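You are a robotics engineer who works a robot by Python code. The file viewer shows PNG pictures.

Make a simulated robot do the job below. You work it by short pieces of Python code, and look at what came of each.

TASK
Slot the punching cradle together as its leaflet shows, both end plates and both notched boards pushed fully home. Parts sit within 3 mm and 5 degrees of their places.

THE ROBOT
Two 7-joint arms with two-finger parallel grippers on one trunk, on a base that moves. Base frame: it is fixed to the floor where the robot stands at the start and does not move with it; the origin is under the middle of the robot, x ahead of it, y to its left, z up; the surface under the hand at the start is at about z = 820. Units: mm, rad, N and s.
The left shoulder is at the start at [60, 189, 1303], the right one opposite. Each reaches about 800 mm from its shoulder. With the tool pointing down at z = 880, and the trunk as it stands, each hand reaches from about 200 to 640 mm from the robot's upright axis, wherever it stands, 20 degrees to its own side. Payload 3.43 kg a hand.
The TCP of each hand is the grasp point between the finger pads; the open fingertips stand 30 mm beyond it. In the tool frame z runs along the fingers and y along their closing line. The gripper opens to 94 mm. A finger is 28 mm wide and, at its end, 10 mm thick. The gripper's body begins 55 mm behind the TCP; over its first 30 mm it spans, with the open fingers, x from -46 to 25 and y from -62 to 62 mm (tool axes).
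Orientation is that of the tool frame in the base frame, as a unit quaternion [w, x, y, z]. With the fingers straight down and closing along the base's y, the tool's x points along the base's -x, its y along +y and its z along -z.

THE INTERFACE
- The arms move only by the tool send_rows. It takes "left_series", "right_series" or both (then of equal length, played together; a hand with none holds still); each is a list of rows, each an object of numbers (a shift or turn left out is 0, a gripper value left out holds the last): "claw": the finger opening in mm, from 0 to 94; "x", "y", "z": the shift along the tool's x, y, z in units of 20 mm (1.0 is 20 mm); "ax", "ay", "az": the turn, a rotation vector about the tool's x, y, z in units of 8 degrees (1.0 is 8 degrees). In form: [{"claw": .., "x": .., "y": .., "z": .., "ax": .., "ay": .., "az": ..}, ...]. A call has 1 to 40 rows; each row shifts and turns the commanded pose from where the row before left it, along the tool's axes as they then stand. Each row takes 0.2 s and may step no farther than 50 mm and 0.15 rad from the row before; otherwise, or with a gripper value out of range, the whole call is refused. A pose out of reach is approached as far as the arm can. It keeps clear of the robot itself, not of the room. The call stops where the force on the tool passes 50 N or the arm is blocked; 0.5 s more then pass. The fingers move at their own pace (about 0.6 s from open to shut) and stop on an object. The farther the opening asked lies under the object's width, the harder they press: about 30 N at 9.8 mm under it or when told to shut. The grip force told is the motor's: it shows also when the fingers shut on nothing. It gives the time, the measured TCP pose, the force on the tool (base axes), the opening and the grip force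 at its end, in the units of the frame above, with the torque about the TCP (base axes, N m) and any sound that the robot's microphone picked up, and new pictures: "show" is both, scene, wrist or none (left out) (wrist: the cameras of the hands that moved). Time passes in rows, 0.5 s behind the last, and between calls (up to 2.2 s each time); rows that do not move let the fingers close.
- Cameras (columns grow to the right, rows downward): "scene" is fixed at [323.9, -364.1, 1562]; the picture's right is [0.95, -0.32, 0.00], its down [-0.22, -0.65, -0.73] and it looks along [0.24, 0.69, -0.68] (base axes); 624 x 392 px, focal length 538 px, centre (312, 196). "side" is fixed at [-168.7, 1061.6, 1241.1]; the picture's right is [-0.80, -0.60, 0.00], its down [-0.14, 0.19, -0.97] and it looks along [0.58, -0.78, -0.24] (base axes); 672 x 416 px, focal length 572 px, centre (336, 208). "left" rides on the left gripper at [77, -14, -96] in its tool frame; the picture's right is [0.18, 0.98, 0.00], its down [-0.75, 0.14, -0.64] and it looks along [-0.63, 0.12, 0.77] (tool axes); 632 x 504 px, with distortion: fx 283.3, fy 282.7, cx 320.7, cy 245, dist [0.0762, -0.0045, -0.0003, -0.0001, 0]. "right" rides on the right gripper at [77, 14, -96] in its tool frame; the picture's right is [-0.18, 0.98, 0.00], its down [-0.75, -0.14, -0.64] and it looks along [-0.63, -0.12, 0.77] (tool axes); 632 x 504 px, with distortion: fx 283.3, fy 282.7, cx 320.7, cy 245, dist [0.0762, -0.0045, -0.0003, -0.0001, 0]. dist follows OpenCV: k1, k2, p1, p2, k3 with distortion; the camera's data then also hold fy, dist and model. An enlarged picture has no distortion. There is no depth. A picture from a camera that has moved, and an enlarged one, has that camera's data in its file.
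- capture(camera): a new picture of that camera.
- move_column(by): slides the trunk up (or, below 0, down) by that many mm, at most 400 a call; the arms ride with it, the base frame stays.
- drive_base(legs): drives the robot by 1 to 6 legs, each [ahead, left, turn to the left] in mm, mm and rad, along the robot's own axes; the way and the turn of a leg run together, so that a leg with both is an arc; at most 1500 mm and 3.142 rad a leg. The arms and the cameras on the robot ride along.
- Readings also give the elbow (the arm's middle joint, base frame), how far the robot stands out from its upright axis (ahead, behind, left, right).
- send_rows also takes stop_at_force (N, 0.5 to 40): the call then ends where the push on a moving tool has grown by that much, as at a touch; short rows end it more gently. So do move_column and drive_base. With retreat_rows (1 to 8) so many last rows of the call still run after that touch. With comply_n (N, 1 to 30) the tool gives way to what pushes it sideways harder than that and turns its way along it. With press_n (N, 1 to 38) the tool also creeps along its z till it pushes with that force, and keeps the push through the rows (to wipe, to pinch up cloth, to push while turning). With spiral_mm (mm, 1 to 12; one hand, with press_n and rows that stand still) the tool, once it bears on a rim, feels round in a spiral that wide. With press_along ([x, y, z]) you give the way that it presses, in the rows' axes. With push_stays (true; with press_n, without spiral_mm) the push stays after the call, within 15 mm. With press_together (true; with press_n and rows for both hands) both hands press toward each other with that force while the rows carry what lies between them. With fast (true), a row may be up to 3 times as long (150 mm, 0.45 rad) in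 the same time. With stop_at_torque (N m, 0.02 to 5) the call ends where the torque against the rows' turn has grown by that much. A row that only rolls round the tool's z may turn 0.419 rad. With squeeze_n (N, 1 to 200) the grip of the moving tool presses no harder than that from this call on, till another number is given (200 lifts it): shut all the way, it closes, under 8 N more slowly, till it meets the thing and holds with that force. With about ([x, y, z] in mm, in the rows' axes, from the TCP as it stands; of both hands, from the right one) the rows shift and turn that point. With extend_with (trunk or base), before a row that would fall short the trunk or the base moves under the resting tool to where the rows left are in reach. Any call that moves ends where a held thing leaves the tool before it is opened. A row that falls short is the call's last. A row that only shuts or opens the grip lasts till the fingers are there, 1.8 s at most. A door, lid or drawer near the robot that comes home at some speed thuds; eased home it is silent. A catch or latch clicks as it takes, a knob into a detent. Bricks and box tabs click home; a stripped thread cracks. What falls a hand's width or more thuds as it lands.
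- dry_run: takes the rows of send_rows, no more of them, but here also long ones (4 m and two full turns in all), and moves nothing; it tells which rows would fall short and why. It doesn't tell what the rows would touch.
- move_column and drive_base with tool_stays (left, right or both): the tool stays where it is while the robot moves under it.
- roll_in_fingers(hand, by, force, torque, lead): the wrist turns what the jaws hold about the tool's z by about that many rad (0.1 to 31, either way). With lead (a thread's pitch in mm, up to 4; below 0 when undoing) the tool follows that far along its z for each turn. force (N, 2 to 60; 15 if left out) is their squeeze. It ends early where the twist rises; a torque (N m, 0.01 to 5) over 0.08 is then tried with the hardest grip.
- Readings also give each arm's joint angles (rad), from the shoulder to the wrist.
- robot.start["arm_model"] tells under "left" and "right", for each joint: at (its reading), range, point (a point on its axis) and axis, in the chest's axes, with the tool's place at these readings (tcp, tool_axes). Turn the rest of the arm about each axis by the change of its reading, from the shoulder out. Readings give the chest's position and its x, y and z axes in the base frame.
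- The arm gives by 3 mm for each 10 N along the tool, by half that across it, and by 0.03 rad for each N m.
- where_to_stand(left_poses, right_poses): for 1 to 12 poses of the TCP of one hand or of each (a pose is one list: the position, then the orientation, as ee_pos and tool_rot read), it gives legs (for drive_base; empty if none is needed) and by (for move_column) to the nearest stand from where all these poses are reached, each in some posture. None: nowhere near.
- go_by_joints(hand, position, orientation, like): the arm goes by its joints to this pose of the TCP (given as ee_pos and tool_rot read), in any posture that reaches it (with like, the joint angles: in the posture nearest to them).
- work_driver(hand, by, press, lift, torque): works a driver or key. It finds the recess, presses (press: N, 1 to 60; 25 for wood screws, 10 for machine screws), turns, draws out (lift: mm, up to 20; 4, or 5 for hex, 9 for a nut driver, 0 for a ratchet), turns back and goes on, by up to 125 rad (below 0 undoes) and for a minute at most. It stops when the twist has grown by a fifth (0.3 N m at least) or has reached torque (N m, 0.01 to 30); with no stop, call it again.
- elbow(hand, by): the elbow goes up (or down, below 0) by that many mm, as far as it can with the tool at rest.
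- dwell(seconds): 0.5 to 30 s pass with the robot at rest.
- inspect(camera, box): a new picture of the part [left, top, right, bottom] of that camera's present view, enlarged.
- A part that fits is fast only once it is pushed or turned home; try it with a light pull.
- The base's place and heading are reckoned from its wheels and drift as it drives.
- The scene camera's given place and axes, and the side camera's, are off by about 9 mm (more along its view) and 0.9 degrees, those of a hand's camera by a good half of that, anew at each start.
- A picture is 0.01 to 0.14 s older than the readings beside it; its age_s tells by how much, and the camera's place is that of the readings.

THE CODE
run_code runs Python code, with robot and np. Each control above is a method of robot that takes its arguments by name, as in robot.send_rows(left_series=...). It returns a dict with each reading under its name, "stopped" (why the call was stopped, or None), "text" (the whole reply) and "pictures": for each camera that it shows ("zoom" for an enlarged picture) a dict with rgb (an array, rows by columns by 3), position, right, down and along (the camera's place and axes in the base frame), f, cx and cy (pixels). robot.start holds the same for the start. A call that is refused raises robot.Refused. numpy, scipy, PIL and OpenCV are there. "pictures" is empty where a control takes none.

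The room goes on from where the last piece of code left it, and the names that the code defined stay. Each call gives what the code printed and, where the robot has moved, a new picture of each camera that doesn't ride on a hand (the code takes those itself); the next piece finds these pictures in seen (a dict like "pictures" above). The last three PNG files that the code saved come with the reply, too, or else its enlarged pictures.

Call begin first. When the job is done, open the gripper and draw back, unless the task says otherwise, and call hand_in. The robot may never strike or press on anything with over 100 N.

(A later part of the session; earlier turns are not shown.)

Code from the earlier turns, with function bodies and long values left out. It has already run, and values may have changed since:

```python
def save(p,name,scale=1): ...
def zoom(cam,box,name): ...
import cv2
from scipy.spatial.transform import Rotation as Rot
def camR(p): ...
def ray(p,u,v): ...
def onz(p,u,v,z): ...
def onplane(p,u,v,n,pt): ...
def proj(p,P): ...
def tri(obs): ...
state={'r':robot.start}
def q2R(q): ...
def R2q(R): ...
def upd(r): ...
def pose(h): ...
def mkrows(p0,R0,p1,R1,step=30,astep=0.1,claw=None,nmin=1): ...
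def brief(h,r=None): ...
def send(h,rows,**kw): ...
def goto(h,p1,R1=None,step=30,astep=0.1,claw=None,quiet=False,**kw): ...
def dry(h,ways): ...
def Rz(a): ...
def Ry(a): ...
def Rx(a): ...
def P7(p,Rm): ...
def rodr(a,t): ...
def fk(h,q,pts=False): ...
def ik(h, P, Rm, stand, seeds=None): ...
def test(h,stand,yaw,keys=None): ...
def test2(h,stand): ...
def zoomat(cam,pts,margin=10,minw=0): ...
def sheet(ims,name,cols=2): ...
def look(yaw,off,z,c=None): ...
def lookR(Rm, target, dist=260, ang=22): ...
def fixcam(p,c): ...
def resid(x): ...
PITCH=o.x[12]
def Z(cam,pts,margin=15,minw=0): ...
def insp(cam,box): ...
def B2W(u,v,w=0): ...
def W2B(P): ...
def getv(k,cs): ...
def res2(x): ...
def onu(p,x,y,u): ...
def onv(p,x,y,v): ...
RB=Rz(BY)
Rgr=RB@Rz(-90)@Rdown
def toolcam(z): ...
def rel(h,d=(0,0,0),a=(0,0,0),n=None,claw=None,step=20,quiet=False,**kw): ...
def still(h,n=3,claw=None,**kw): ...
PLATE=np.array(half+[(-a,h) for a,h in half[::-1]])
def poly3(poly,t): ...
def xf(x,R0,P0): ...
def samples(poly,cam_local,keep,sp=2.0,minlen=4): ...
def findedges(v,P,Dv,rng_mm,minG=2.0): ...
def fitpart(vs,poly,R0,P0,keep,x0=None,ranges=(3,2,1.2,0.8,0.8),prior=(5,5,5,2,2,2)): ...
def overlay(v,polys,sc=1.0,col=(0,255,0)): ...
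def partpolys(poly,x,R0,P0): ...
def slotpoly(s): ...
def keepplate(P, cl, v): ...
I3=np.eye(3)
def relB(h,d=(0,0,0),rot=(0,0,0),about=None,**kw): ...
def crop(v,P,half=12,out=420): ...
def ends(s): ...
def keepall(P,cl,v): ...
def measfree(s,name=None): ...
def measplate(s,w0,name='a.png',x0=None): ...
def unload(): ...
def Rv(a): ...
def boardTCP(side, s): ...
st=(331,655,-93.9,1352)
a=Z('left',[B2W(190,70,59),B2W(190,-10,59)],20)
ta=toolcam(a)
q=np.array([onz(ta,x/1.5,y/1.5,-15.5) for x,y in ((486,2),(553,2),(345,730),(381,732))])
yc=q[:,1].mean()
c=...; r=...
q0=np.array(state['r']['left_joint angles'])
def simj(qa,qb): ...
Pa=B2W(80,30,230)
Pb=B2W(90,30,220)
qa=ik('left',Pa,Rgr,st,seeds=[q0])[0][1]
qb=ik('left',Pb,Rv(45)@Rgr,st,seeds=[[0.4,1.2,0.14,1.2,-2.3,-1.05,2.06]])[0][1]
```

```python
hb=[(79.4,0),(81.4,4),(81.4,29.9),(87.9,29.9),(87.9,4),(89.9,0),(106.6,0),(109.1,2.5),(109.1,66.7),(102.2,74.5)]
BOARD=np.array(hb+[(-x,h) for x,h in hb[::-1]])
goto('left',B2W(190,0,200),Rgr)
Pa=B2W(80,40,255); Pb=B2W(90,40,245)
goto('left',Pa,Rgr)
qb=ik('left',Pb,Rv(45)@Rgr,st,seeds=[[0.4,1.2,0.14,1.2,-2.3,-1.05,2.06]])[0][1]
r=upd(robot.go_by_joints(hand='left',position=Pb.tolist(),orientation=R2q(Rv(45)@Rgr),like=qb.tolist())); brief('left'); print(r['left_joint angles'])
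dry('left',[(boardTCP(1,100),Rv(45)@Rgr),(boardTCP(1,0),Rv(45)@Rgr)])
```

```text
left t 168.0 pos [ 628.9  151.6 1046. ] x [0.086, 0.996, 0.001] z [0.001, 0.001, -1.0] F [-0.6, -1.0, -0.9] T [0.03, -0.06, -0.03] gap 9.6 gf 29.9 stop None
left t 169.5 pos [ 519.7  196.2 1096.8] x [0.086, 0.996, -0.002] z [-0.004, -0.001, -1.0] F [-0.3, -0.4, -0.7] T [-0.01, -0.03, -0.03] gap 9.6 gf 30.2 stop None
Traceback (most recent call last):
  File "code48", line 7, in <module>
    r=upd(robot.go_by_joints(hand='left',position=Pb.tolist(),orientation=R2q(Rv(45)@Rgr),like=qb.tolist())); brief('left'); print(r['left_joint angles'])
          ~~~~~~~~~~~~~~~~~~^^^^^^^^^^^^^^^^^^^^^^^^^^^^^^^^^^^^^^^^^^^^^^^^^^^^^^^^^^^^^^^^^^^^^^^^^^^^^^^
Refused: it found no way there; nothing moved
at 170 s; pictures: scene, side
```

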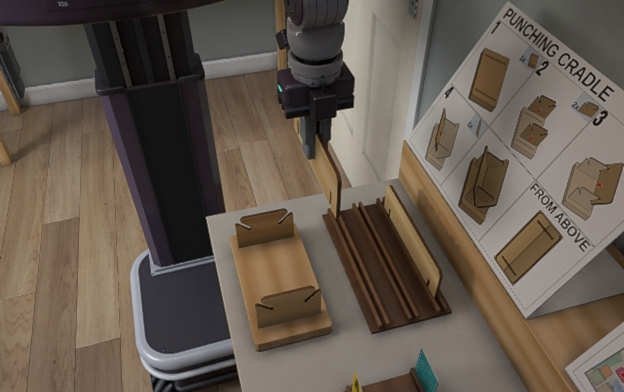

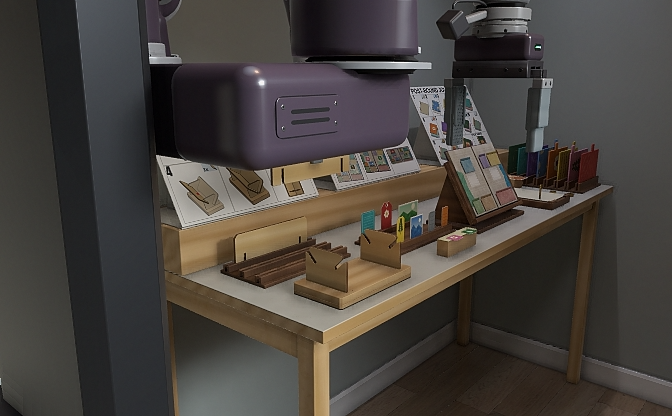

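```python
def Ru(a): return RB@Rx(a)@RB.T
def wristway(W,Rm): return (np.array(W)+205*Rm[:,2],Rm)
ways=[wristway([520,200,1270],Ru(-48)@Rgr),wristway([570,200,1255],Ru(-42)@Rv(22)@Rgr),wristway([630,190,1230],Ru(-22)@Rv(38)@Rgr),wristway([670,170,1200],Rv(45)@Rgr),(boardTCP(1,100),Rv(45)@Rgr)]
def chain(ways,n=6):
    q=np.array(state['r']['left_joint angles']); p0,R0=pose('left')
    for p1,R1 in ways:
        dv=Rot.from_matrix(R0.T@R1).as_rotvec(); zmin=1e9
        for t in np.linspace(0,1,n+1)[1:]:
            P=p0+(p1-p0)*t;Rt=R0@Rot.from_rotvec(dv*t).as_matrix()
            s=ik('left',P,Rt,st,seeds=[q]); 
            if not s: print('fail',t); break
            q=s[0][1]; zmin=min(zmin,(np.array([[sx*110,0,z] for sx in(-1,1) for z in(-15,60)]+[[100,-14,-96]])@Rt.T+P)[:,2].min())
        print(p1,q,round(zmin)); p0,R0=p1,R1
chain(ways)
dry('left',ways+[(boardTCP(1,0),Rv(45)@Rgr)])
```

```text
[ 506.47   48.26 1132.83] [ 0.08  0.17  1.61  0.62  2.4   0.12 -2.47] 1010
[ 482.22   80.14 1113.75] [ 0.21  0.38  1.17  1.04  1.74  0.54 -1.96] 999
[ 498.91  140.93 1080.22] [ 0.35  0.96  0.2   1.64  1.3   0.79 -1.67] 995
fail 1.0
[ 525.62  182.87 1055.04] [ 0.42  1.14  0.06  1.56  0.91  0.96 -1.22] 997
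fail 0.16666666666666666
[553.98 155.3  977.01] [ 0.42  1.14  0.06  1.56  0.91  0.96 -1.22] 1000000000
10 left hand would fall short: row 8, 9, 10 (row 8: joint 6 at its end (1 is at the shoulder); short by 6.0 mm and 0.052 rad; another posture of the arm reaches the last pose; with extend_with the robot looks for a place from which the rows are in reach)
at 170 s; pictures: scene, side
```

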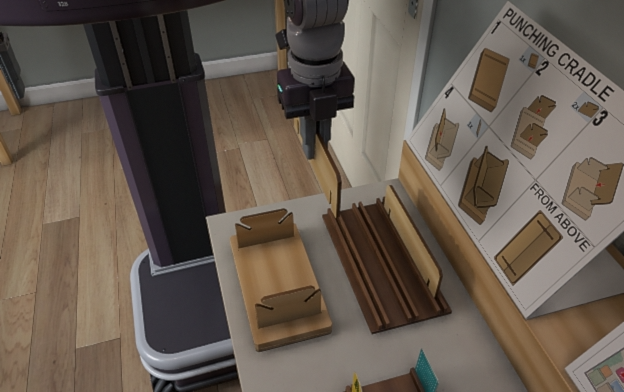

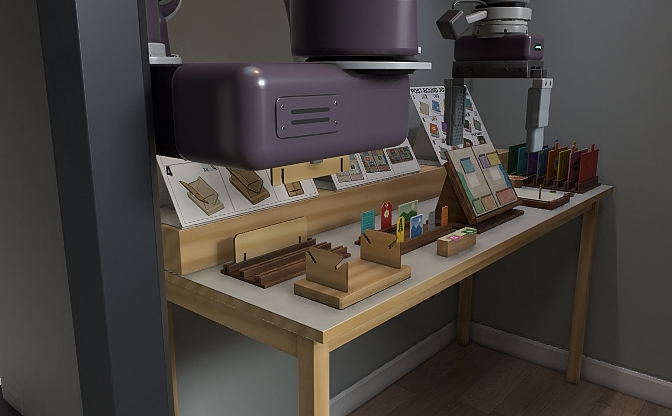

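```python
def fkW(q):
    ch=np.array(state['r']['chest position']); Rc=np.array(state['r']['chest axes']).T; u_,_,vt=np.linalg.svd(Rc); Rc=u_@vt
    P,Rt=fk('left',q); u_,_,vt=np.linalg.svd(Rt); return Rc@P+ch,Rc@u_@vt
def jrows(qs,dq=0.12):
    rows=[];p0,R0=fkW(qs[0]); zmin=1e9
    for qa,qb in zip(qs[:-1],qs[1:]):
        n=int(np.ceil(np.abs(qb-qa).max()/dq))
        for t in np.linspace(0,1,n+1)[1:]:
            p1,R1=fkW(qa+(qb-qa)*t); rows+=mkrows(p0,R0,p1,R1,45,0.14); p0,R0=p1,R1
            zmin=min(zmin,(np.array([[sx*110,0,z] for sx in(-1,1) for z in(-15,60)]+[[100,-14,-96]])@R1.T+p1)[:,2].min())
    print(len(rows),'rows; zmin',zmin,'end',p0); return rows
q0=np.array(state['r']['left_joint angles']); print(q0,fkW(q0)[0],pose('left')[0])
q1=q0.copy(); q1[5]=-0.5
q2=ik('left',B2W(90,20,215),Rv(45)@Rgr,st,seeds=[[0.4,1.2,0.14,1.2,-2.3,-1.05,2.06]])[0][1]
rows1=jrows([q0,q1]); rows2=jrows([q1,q2],0.15)
print(robot.dry_run(left_series=rows1+rows2)['text'])
p2,R2=fkW(q2)
print(robot.dry_run(left_series=rows1+rows2+mkrows(p2,R2,boardTCP(1,0),Rv(45)@Rgr,100,0.4))['text'])
```

```text
[ 0.08  0.63  0.37  1.72  0.01  0.41 -0.11] [ 518.07  198.29 1097.22] [ 519.7  196.2 1096.8]
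8 rows; zmin 1015.8688450994011 end [ 521.56   36.51 1176.47]
16 rows; zmin 1013.6204474009774 end [ 528.22  178.58 1058.57]
every row is in reach
every row is in reach
at 170 s; pictures: scene, side
```

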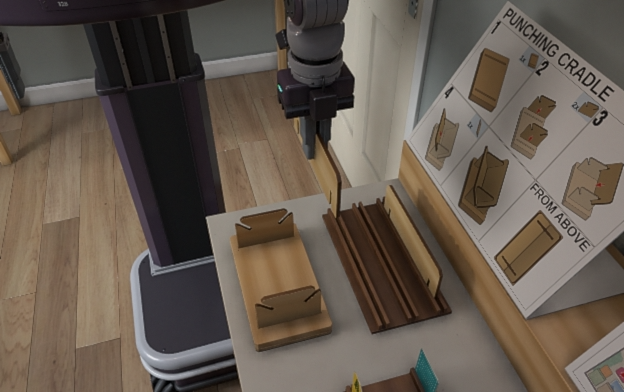

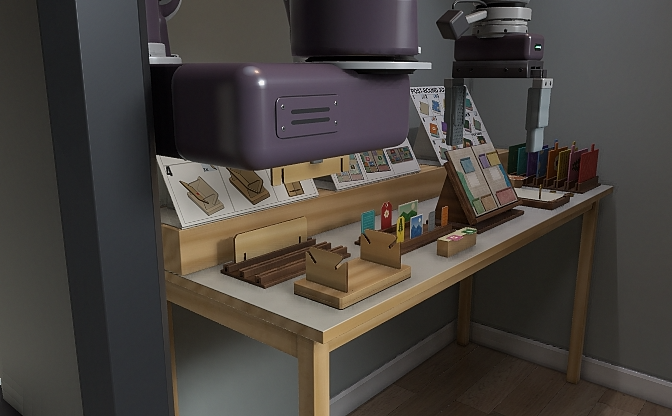

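```python
r=send('left',rows1); brief('left'); print(r['left_joint angles'])
if r['left_joint angles'][5]<-0.2 and abs(r['left_joint angles'][4])<0.6 and not r['stopped']:
    r=send('left',rows2); brief('left'); print(r['left_joint angles'])
```

```text
left t 171.7 pos [ 521.1   35.3 1176.8] x [0.091, 0.607, -0.789] z [0.013, -0.793, -0.609] F [0.7, -0.9, -1.5] T [-0.01, 0.01, -0.03] gap 9.6 gf 29.7 stop None
[0.082, 0.586, 0.464, 1.665, 0.002, -0.49, -0.101]
left t 175.3 pos [ 530.   176.6 1059.1] x [0.093, 0.996, -0.0] z [-0.704, 0.066, -0.707] F [0.5, 0.4, -2.1] T [-0.01, 0.0, 0.02] gap 9.6 gf 30.0 stop None
[0.429, 1.138, 0.113, 1.461, -2.307, -1.031, 2.019]
at 175 s; pictures: scene, side
```

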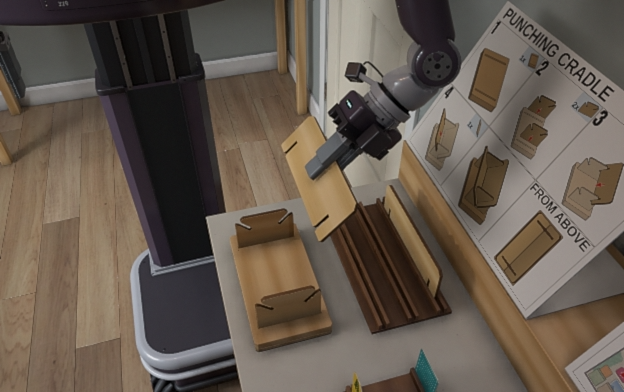

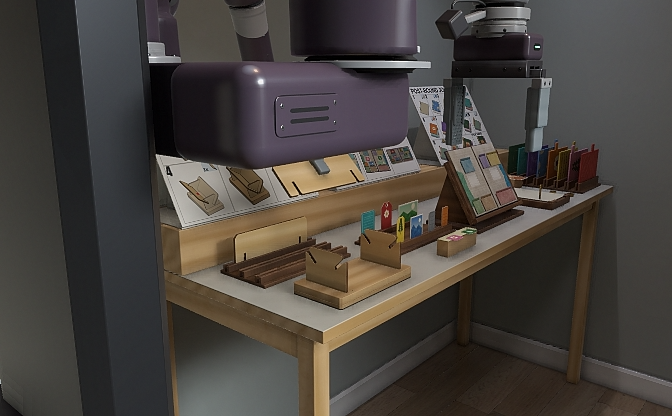

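```python
from matplotlib.path import Path as MPath
PP=MPath(PLATE)
c45=np.sqrt(.5)
def bR0(side): return np.array([[0,1,0],[-c45,0,side*c45],[side*c45,0,c45]]).T
def bhome(side): return np.array([0.25+side*3.1,0.1,19.75])
def hidden_by_plates(Pb,Cb):
    d=Cb-Pb
    for s in(-1,1):
        for t_ in(-3.5,0,3.5):
            t=(s*PITCH/2+t_-Pb[1])/d[1]
            if t>-0.002:
                q=Pb+d*t
                if abs(q[0])<53 and q[2]<73 and any(PP.contains_point((q[0]+e,q[2]+14.2+f)) for e,f in((0,0),(1.5,0),(-1.5,0),(0,-1.5))): return True
    return False
def measboard(side,s0,x0=None,held=True,name='a.png',extra=(),dw=True):
    if dw: upd(robot.dwell(seconds=0.5))
    R0=bR0(side); P0=bhome(side)+R0[:,2]*s0
    vs=[]
    for cam in('scene','side'):
        for e in(1,-1):
            pts=[B2W(*(P0+R0@np.array([e*x,0,z]))) for x in(40,112) for z in(-15,78)]
            vs.append(Z(cam,pts,3))
    def keep(P,cl,v):
        d=cl-P
        if held:
            for t in np.linspace(0,0.3,60):
                q=P+d*t
                if (abs(q[0])<19 and abs(q[1])<26 and q[2]>27) or (abs(q[0])<52 and abs(q[1])<68 and q[2]>110): return False
        return not hidden_by_plates(P0+R0@P,P0+R0@cl)
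    cache={}
    def keepc(P,cl,v):
        k=(id(v),)+tuple(P.round(1))
        if k not in cache: cache[k]=keep(P,cl,v)
        return cache[k]
    x=fitpart(vs+list(extra),BOARD,R0,P0,keepc,x0,prior=(5,5,5,1,1,1))
    loc=R0.T@x[:3]; rl=R0.T@x[3:]
    print('board frame: along v %.2f, normal %.2f, drawn out %.2f; rot about v %.2f, normal %.2f, slide axis %.2f'%(loc[0],loc[1],s0+loc[2],*rl))
    pl=partpolys(BOARD,x,R0,P0)
    sheet([overlay(v,pl) for v in vs],name,2)
    return x,P0,vs
Rf=Rv(45)@Rgr
goto('left',boardTCP(1,100),Rf,step=20)
goto('left',boardTCP(1,73),Rf,step=10,stop_at_force=5)
x,P0,vs=measboard(1,72)
```

```text
Traceback (most recent call last):
  File "code52", line 1, in <module>
    from matplotlib.path import Path as MPath
ModuleNotFoundError: No module named 'matplotlib'
at 175 s; pictures: none, as the robot has not moved
```

```python
PPc=PLATE.astype(np.float32).reshape(-1,1,2)
c45=np.sqrt(.5)
def bR0(side): return np.array([[0,1,0],[-c45,0,side*c45],[side*c45,0,c45]]).T
def bhome(side): return np.array([0.25+side*3.1,0.1,19.75])
def hidden_by_plates(Pb,Cb):
    d=Cb-Pb
    for s in(-1,1):
        for t_ in(-3.5,0,3.5):
            t=(s*PITCH/2+t_-Pb[1])/d[1]
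            if t>-0.002:
                q=Pb+d*t
                if abs(q[0])<53 and q[2]<73 and cv2.pointPolygonTest(PPc,(float(q[0]),float(q[2]+14.2)),True)>-1.5: return True
    return False
def measboard(side,s0,x0=None,held=True,name='a.png',extra=(),dw=True):
    if dw: upd(robot.dwell(seconds=0.5))
    R0=bR0(side); P0=bhome(side)+R0[:,2]*s0
    vs=[]
    for cam in('scene','side'):
        for e in(1,-1):
            pts=[B2W(*(P0+R0@np.array([e*x,0,z]))) for x in(40,112) for z in(-15,78)]
            vs.append(Z(cam,pts,3))
    def keep(P,cl,v):
        if P[0]*(1 if [id(k) for k in vs].index(id(v))%2==0 else -1)<0 if any(v is k for k in vs) else False: return False
        d=cl-P
        if held:
            q=P+d*np.linspace(0,0.3,60)[:,None]; q0,q1=np.abs(q[:,0]),np.abs(q[:,1])
            if np.any(((q0<19)&(q1<26)&(q[:,2]>27))|((q0<52)&(q1<68)&(q[:,2]>110))): return False
        return not hidden_by_plates(P0+R0@P,P0+R0@cl)
    x=fitpart(vs+list(extra),BOARD,R0,P0,keep,x0,prior=(5,5,5,1,1,1))
    loc=R0.T@x[:3]; rl=R0.T@x[3:]
    print('board frame: along v %.2f, normal %.2f, drawn out %.2f; rot about v %.2f, normal %.2f, slide axis %.2f'%(loc[0],loc[1],s0+loc[2],*rl))
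    pl=partpolys(BOARD,x,R0,P0)
    sheet([overlay(v,pl) for v in vs],name,2)
    return x,P0,vs
Rf=Rv(45)@Rgr
goto('left',boardTCP(1,100),Rf,step=20)
goto('left',boardTCP(1,73),Rf,step=10,stop_at_force=5)
x,P0,vs=measboard(1,72)
```

```text
left t 176.7 pos [554.  155.2 976.7] x [0.089, 0.996, -0.0] z [-0.706, 0.063, -0.705] F [0.9, 0.6, -0.2] T [0.04, -0.02, -0.02] gap 9.6 gf 30.0 stop None
left t 178.1 pos [534.2 156.3 957.2] x [0.089, 0.996, -0.002] z [-0.7, 0.062, -0.711] F [-0.9, -0.9, -1.2] T [0.03, -0.02, 0.02] gap 9.6 gf 29.6 stop None
fit pos [55.14 -0.36 71.86] rot(deg about u,v,w) [-0.19  0.39  0.06] n 815 med 0.19
board frame: along v -0.46, normal 0.23, drawn out 73.47; rot about v 0.39, normal 0.17, slide axis -0.09
at 179 s; pictures: scene, side, a.png
```

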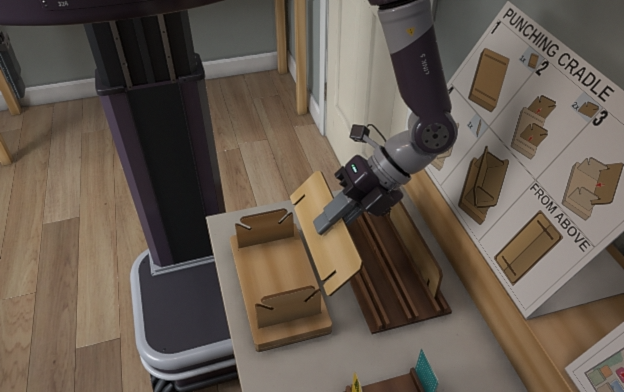

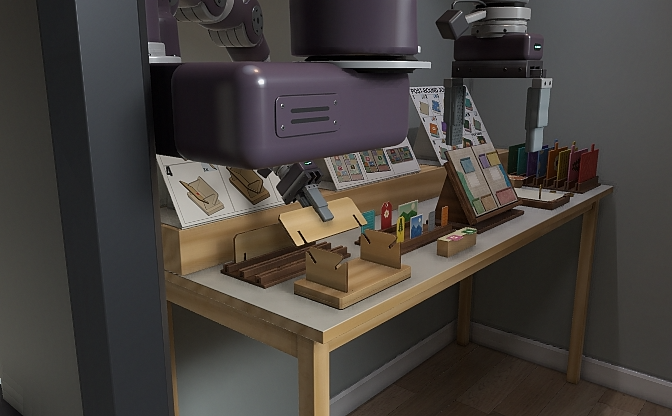

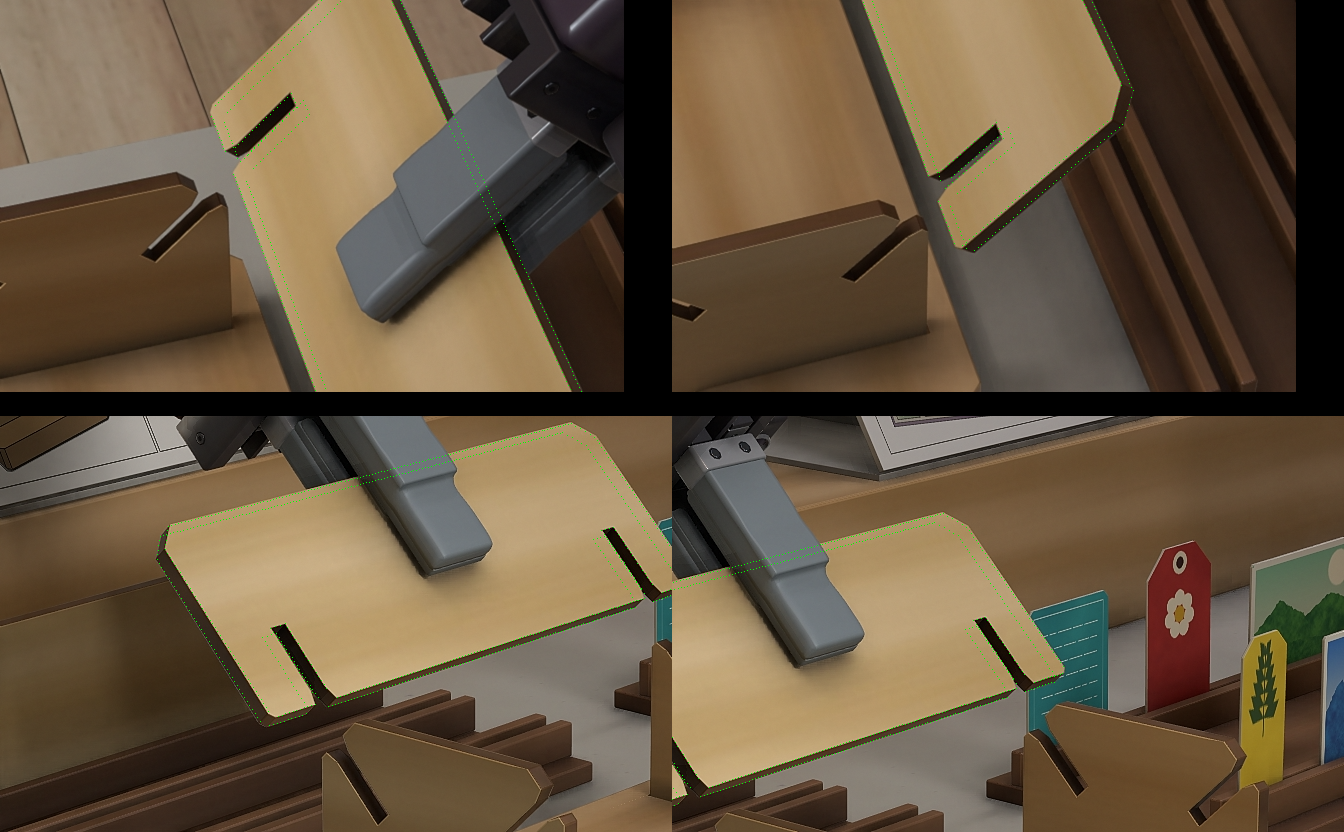

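```python
def correct(side,x,P0,s_new,gain=1.0,**kw):
    R0=bR0(side); cur=P0+x[:3]; tgt=bhome(side)+R0[:,2]*s_new
    return relB('left',tgt-cur,-x[3:]*gain,about=cur,**kw)
r=correct(1,x,P0,62,n=4,stop_at_force=5)
r=relB('left',-bR0(1)[:,2]*26,n=13,stop_at_force=4)
x,P0,vs=measboard(1,36)
a=Z('left',[B2W(45,85,60),B2W(20,85,40),B2W(60,100,80)],25); save(a,'b.png')
```

```text
left t 179.8 pos [525.8 156.5 949.3] x [0.09, 0.996, -0.0] z [-0.701, 0.063, -0.71] F [-0.7, 1.2, -0.4] T [-0.02, -0.01, -0.02] gap 9.6 gf 29.5 stop None
left t 182.8 pos [508.  158.6 932.3] x [0.089, 0.996, -0.002] z [-0.7, 0.062, -0.711] F [-0.5, 0.3, -0.6] T [-0.01, -0.05, 0.02] gap 9.6 gf 30.2 stop None
fit pos [28.02  0.48 45.79] rot(deg about u,v,w) [-0.27 -0.03  0.08] n 453 med 0.17
board frame: along v 0.38, normal 0.97, drawn out 35.86; rot about v -0.03, normal 0.25, slide axis -0.14
at 183 s; pictures: scene, side, a.png, b.png
```

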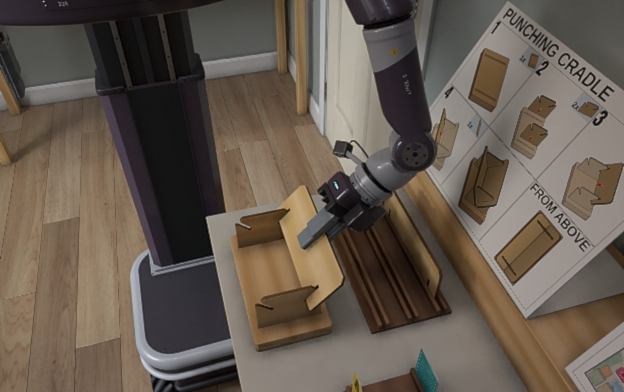

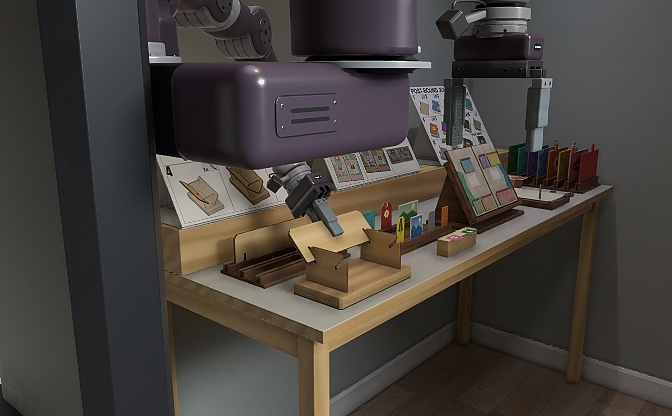

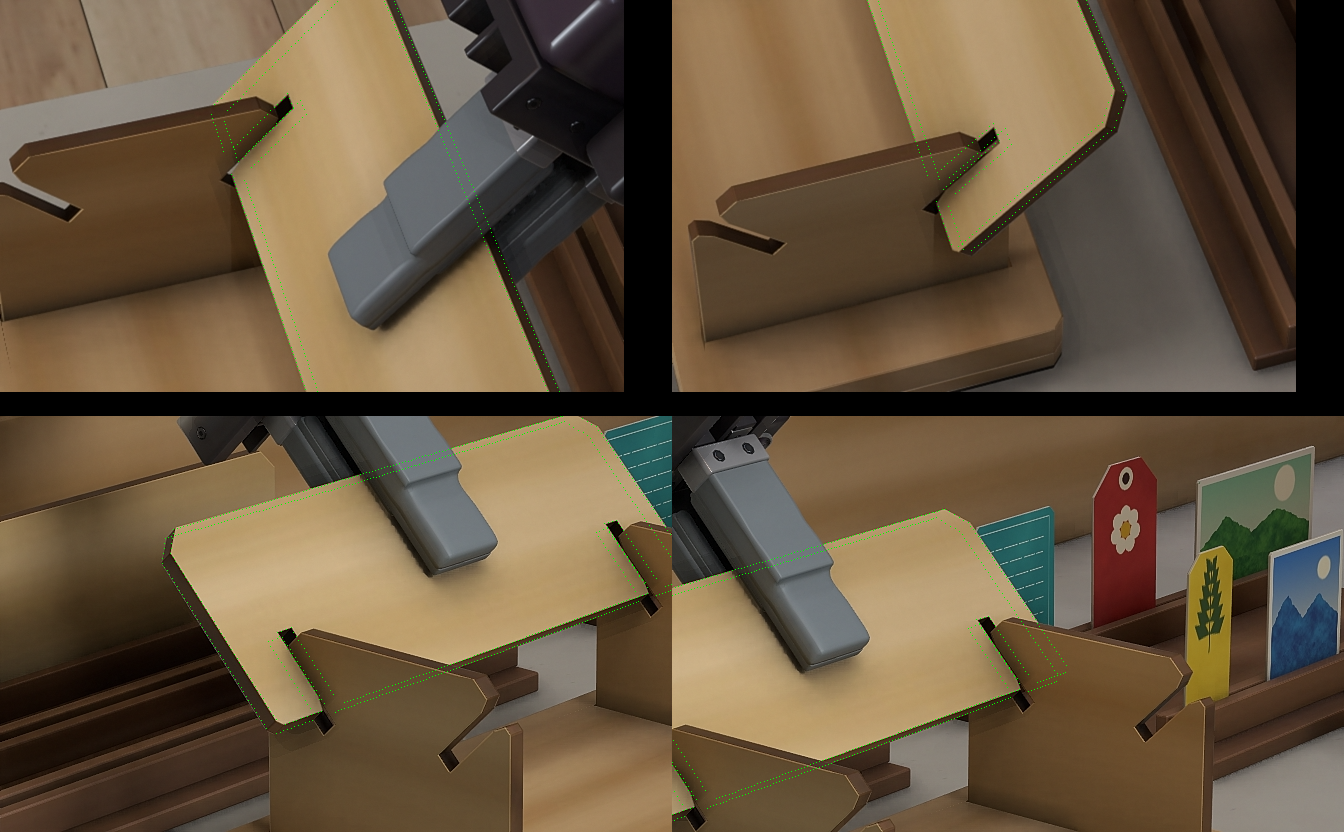

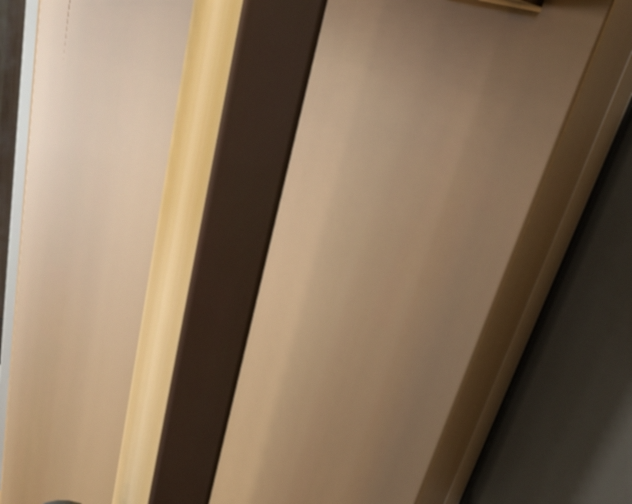

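```python
ax=bR0(1)[:,2]
r=correct(1,x,P0,34,gain=0.5,n=3,stop_at_force=5)
s=34
for k in (10,10,10):
    r=relB('left',-ax*k,n=8,stop_at_force=8)
    if r['stopped']: break
tcp=W2B(pose('left')[0]); s=(tcp-bhome(1))@ax-61.2; print(s)
x,P0,vs=measboard(1,s)
```

```text
left t 184.2 pos [509.2 157.3 930.3] x [0.091, 0.996, -0.002] z [-0.702, 0.062, -0.709] F [-0.9, -0.1, 0.5] T [-0.02, 0.01, -0.01] gap 9.6 gf 29.8 stop None
left t 186.2 pos [501.4 158.4 922.2] x [0.09, 0.996, 0.008] z [-0.695, 0.068, -0.715] F [-0.8, 0.1, 0.2] T [-0.03, 0.02, -0.02] gap 9.7 gf 29.6 stop None
left t 188.3 pos [493.6 158.9 917. ] x [0.089, 0.996, 0.006] z [-0.695, 0.067, -0.716] F [0.7, -0.3, -0.8] T [0.0, -0.03, 0.04] gap 9.6 gf 29.8 stop None
left t 190.2 pos [487.8 160.8 908.3] x [0.089, 0.996, 0.006] z [-0.695, 0.067, -0.716] F [-0.5, 0.3, -0.7] T [0.02, -0.02, -0.05] gap 9.6 gf 30.1 stop None
3.5405504763887734
fit pos [ 7.31  0.04 23.73] rot(deg about u,v,w) [ 0.04 -0.03 -0.02] n 373 med 0.14
board frame: along v -0.06, normal 0.01, drawn out 5.61; rot about v -0.03, normal -0.04, slide axis 0.01
at 191 s; pictures: scene, side, a.png
```

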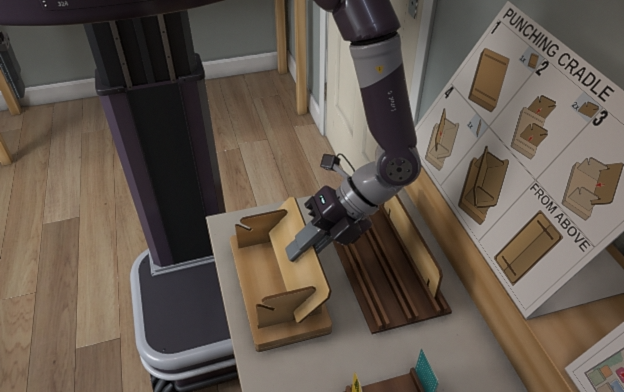

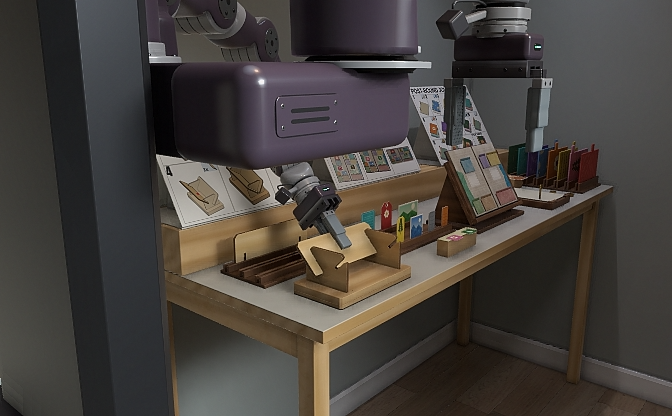

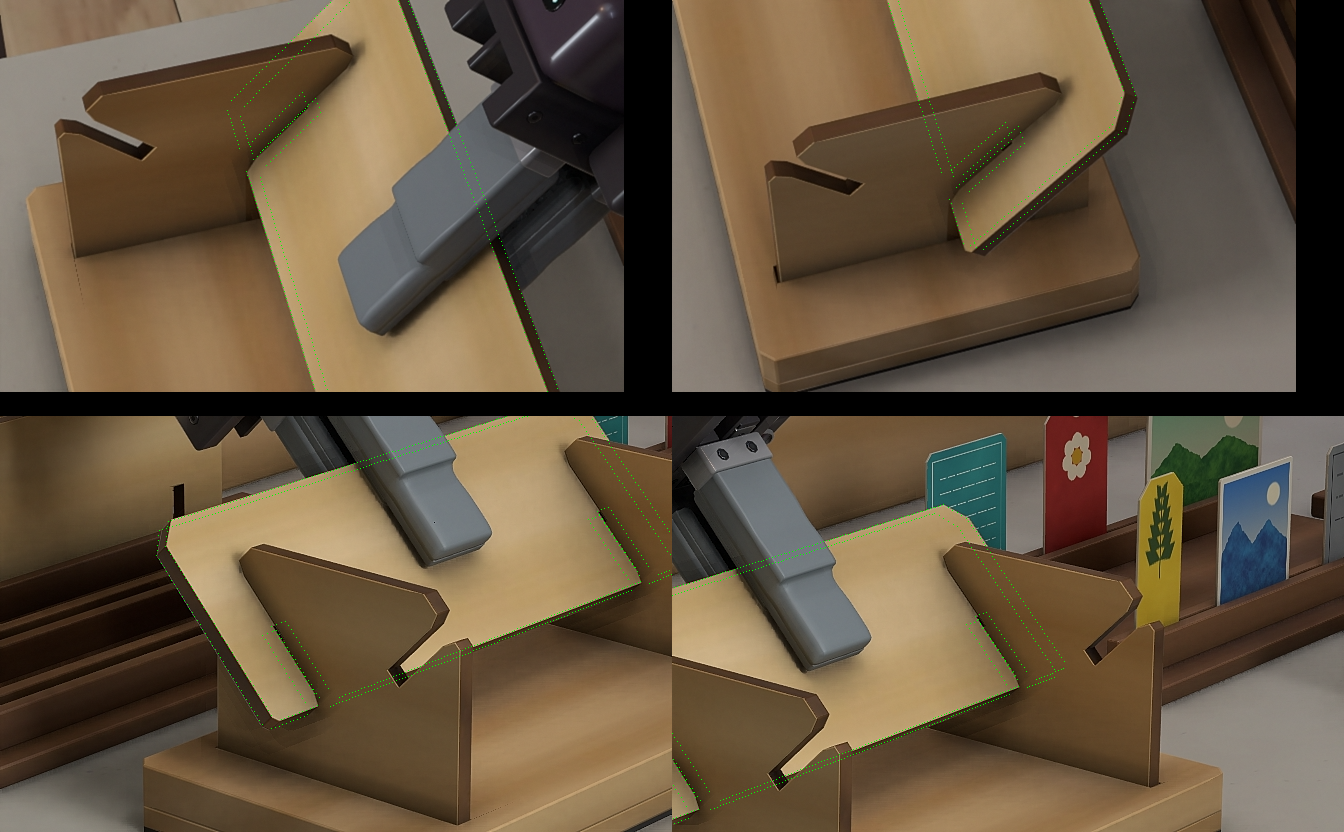

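```python
r=relB('left',-ax*10,n=12,stop_at_force=8); print(r['text'].split('chest axes')[1])
x,P0,vs=measboard(1,0)
def measplates():
    out=[]
    for s_ in(1,-1):
        pts=[B2W(a_*55,s_*PITCH/2,w) for a_ in(-1,1) for w in (-10,75)]
        b=Z('scene',pts,5); c=Z('side',pts,5)
        out.append(fitpart([b,c],PLATE,I3,[0,s_*PITCH/2,-14.2],lambda P,cl,v:P[2]>15.5 and P[0]<15,ranges=(1.5,1,0.8)))
    return out
measplates()
```

```text
left t 193.8 pos [483.2 160.7 906.5] x [0.088, 0.996, 0.002] z [-0.696, 0.063, -0.715] F [1.3, 0.6, 0.4] T [0.0, -0.03, -0.05] gap 9.6 gf 30.2 stop stopped in row 12 (left hand): the force on the tool changed by as much as was asked; the commanded pose now lies on the row's line, as far along as the tool got
: [[-0.0679, -0.9977, -0.0017], [0.9977, -0.0679, -0.0005], [0.0004, -0.0018, 1.0]]
stopped in row 12 (left hand): the force on the tool changed by as much as was asked; the commanded pose now lies on the row's line, as far along as the tool got
fit pos [ 2.81  0.48 20.22] rot(deg about u,v,w) [-0.18  0.15  0.02] n 376 med 0.14
board frame: along v 0.38, normal 0.71, drawn out -0.05; rot about v 0.15, normal 0.14, slide axis -0.11
fit pos [  0.1   84.16 -14.16] rot(deg about u,v,w) [-0.68 -0.17 -0.27] n 312 med 0.1
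fit pos [  0.23 -85.91 -13.9 ] rot(deg about u,v,w) [-0.53 -0.12 -0.4 ] n 305 med 0.16
at 194 s; pictures: scene, side, a.png
```

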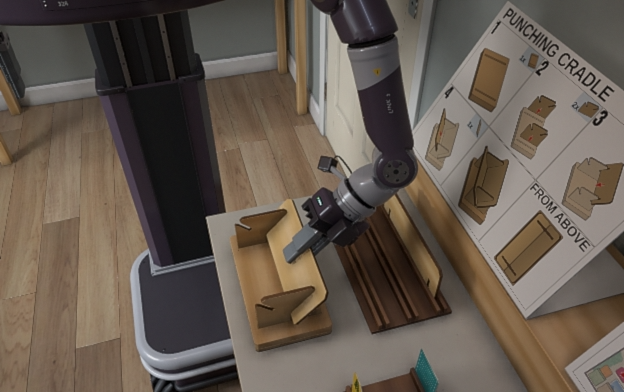

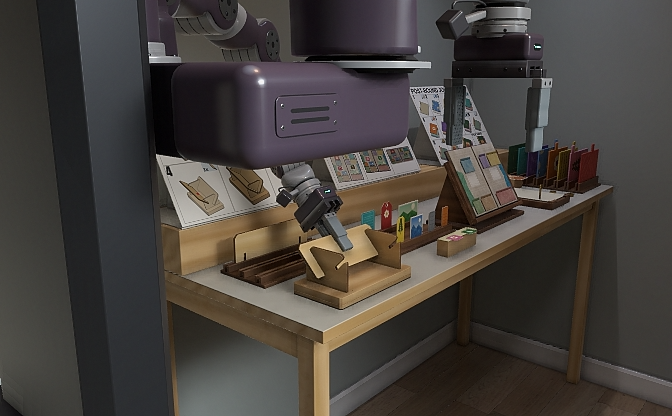

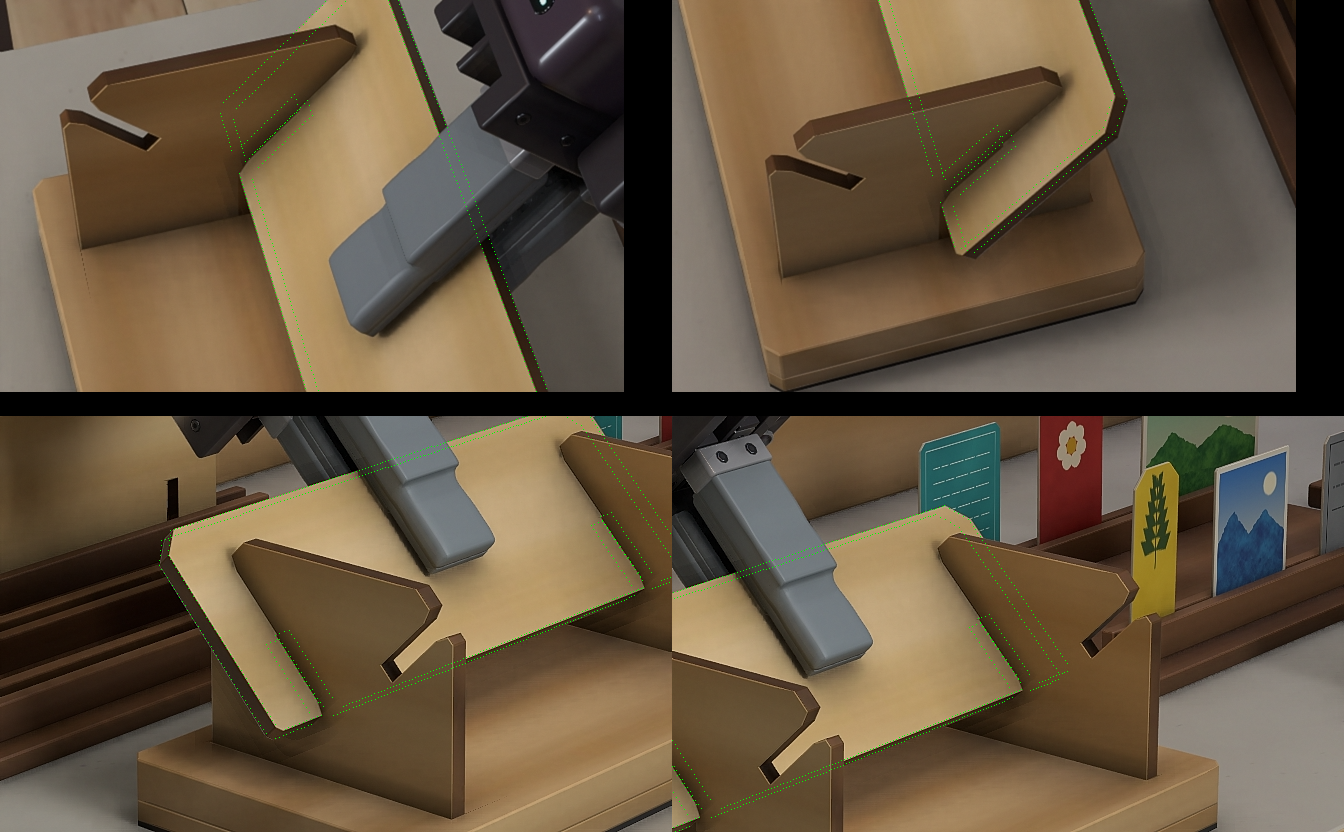

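```python
r=still('left',8,press_n=12)
x,P0,vs=measboard(1,0)
unload()
still('left',3,claw=28)
rel('left',(0,0,-70),n=7,stop_at_force=6)
x,P0,vs=measboard(1,0,held=False)
def checkbase():
    # base outline on its top face against the first fit
    out=[]
    for cam in('scene','side'):
        for s_ in(1,-1):
            out.append(Z(cam,[B2W(a_*60,s_*v_,w) for a_ in(-1,1) for v_ in(70,118) for w in(-24,10)],3))
    hw,hl,ch=60.3,115.2,3
    poly=[B2W(*p) for p in((-hw+ch,-hl),(hw-ch,-hl),(hw,-hl+ch),(hw,hl-ch),(hw-ch,hl),(-hw+ch,hl),(-hw,hl-ch),(-hw,-hl+ch))]
    sheet([overlay(v,[poly,slotpoly(1),slotpoly(-1)]) for v in out],'b.png',2)
checkbase()
```

```text
left t 196.2 pos [483.2 160.7 906.2] x [0.088, 0.996, -0.001] z [-0.698, 0.061, -0.713] F [7.3, -0.6, 9.8] T [0.04, 0.1, -0.06] gap 9.7 gf 30.1 stop None
fit pos [ 2.6   0.28 20.16] rot(deg about u,v,w) [-0.24  0.51 -0.02] n 378 med 0.15
board frame: along v 0.18, normal 0.82, drawn out -0.24; rot about v 0.51, normal 0.16, slide axis -0.18
left t 197.4 pos [483.2 160.8 906.3] x [0.088, 0.996, -0.001] z [-0.698, 0.061, -0.713] F [1.9, -0.9, 5.4] T [-0.01, 0.06, -0.01] gap 9.7 gf 30.1 stop None
left t 198.1 pos [483.2 160.8 906.3] x [0.088, 0.996, -0.001] z [-0.698, 0.061, -0.713] F [2.7, 0.4, 4.9] T [-0.02, 0.06, -0.03] gap 9.7 gf 30.2 stop None
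left t 198.8 pos [483.2 160.9 906.3] x [0.089, 0.996, 0.0] z [-0.697, 0.062, -0.714] F [1.1, -0.5, 3.5] T [-0.01, 0.06, -0.02] gap 9.7 gf 30.0 stop None
left t 199.8 pos [483.3 160.8 904.6] x [0.087, 0.996, 0.001] z [-0.698, 0.062, -0.714] F [-1.1, 0.3, -0.3] T [0.01, -0.02, 0.0] gap 27.6 gf 0.0 stop None
left t 203.0 pos [531.5 158.  955.3] x [0.087, 0.996, 0.001] z [-0.698, 0.062, -0.714] F [0.8, 0.6, 0.2] T [-0.02, 0.01, 0.01] gap 27.6 gf 0.2 stop None
fit pos [ 2.53  0.47 20.42] rot(deg about u,v,w) [-0.23  0.87 -0.08] n 497 med 0.08
board frame: along v 0.37, normal 1.05, drawn out -0.10; rot about v 0.87, normal 0.11, slide axis -0.22
at 204 s; pictures: scene, side, a.png, b.png
```

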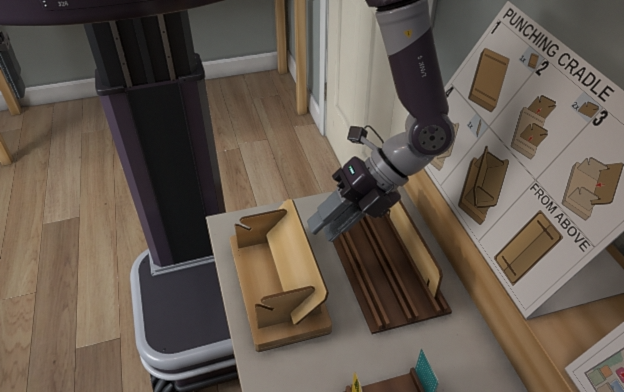

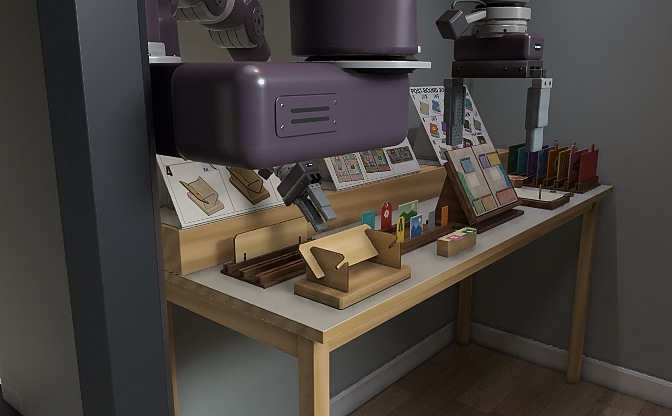

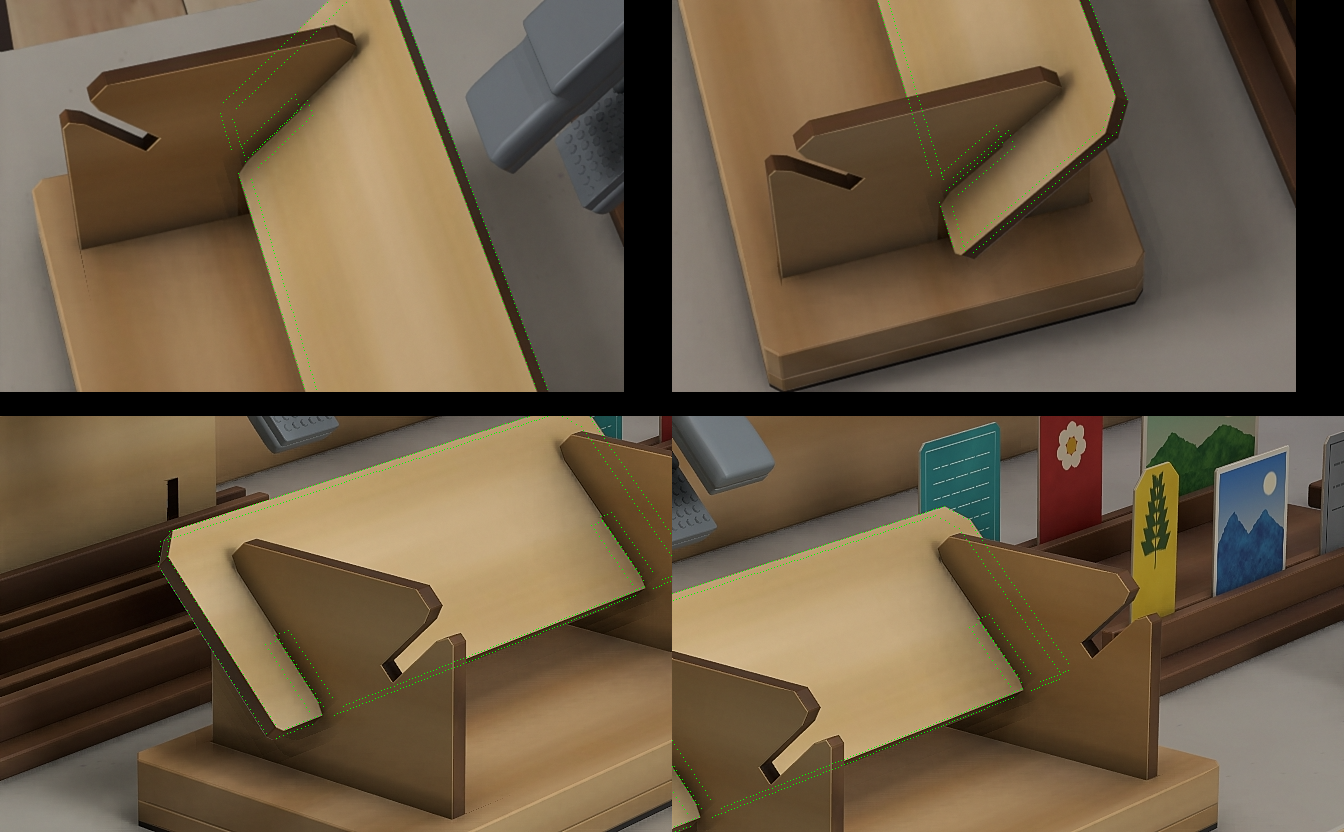

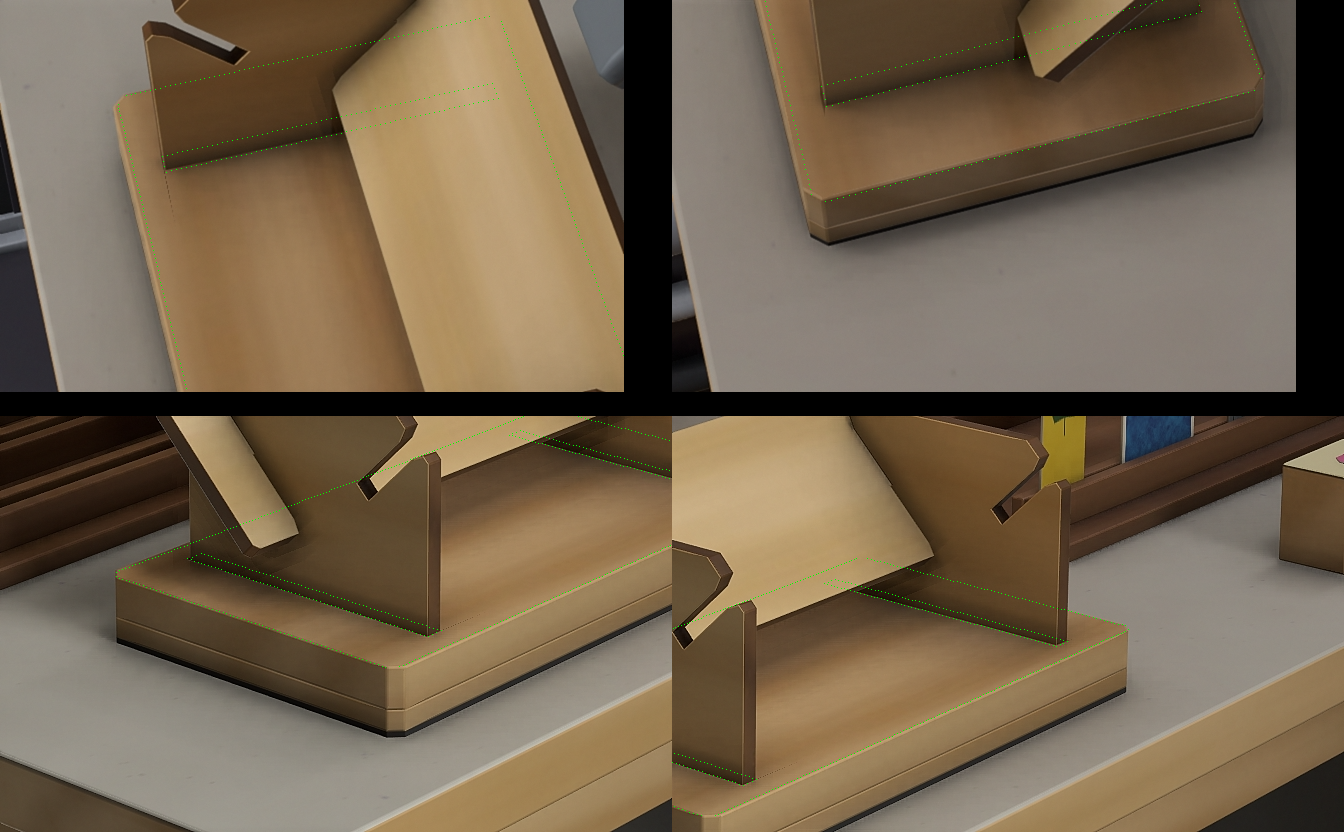

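```python
goto('left',boardTCP(1,100),Rf,step=20)
goto('left',B2W(90,20,215),Rf)
qn=np.array(state['r']['left_joint angles']); print(qn)
ra=jrows([qn,q1],0.15); rb=jrows([q1,q0])
print(robot.dry_run(left_series=ra+rb)['text'])
r=send('left',ra); brief('left'); print(r['left_joint angles'])
qn=np.array(r['left_joint angles']); qm=qn.copy(); qm[4]=0; qm[6]=qn[6]+qn[4]; qe=qm.copy(); qe[5]=0.41
r=send('left',jrows([qn,qm,qe])); brief('left'); print(r['left_joint angles'])
if abs(r['left_joint angles'][4])<0.5:
    goto('left',B2W(200,0,200),Rgr)
    goto('left',B2W(240.1,-0.6,110),Rgr); upd(robot.dwell(seconds=0.5))
    a=Z('left',[B2W(240,70,59),B2W(240,-70,59)],20); save(a,'a.png',1.5); print(W2B(pose('left')[0]))
```

```text
left t 204.4 pos [554.8 155.5 976.2] x [0.091, 0.996, 0.005] z [-0.703, 0.068, -0.708] F [-0.6, 0.2, -0.8] T [-0.03, -0.02, -0.04] gap 27.6 gf 0.1 stop None
left t 205.4 pos [ 526.9  178.6 1058.9] x [0.088, 0.996, -0.003] z [-0.704, 0.06, -0.708] F [0.0, 1.4, 0.4] T [0.0, -0.03, 0.0] gap 27.6 gf 0.1 stop None
[ 0.43  1.11  0.15  1.46 -2.29 -1.02  2.01]
16 rows; zmin 1013.2152808095184 end [ 521.82   38.42 1176.24]
8 rows; zmin 1015.5643768480033 end [ 518.34  200.17 1096.92]
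every row is in reach
left t 209.1 pos [ 523.8   34.5 1177.1] x [0.088, 0.614, -0.784] z [0.012, -0.788, -0.616] F [-0.3, 0.1, -0.8] T [-0.04, 0.05, 0.01] gap 27.6 gf 0.1 stop None
[0.086, 0.534, 0.571, 1.581, -0.005, -0.454, -0.093]
9 rows; zmin 1016.155993519898 end [ 519.42  188.33 1098.  ]
left t 211.7 pos [ 520.8  186.6 1097.6] x [0.086, 0.995, -0.042] z [0.009, -0.043, -0.999] F [-0.6, -0.3, -0.3] T [-0.06, 0.01, 0.0] gap 27.6 gf 0.0 stop None
[0.082, 0.585, 0.471, 1.653, -0.024, 0.387, -0.077]
left t 213.4 pos [ 640.1  147.5 1041.7] x [0.086, 0.996, -0.005] z [-0.007, -0.004, -1.0] F [0.1, -0.5, 0.3] T [0.01, 0.0, 0.0] gap 27.6 gf 0.0 stop None
left t 215.2 pos [677.7 143.4 954.7] x [0.086, 0.996, -0.001] z [0.001, -0.001, -1.0] F [-0.4, 0.9, -0.5] T [-0.01, 0.0, 0.01] gap 27.6 gf 0.0 stop None
[240.71  -0.79 110.93]
at 216 s; pictures: scene, side, a.png
```

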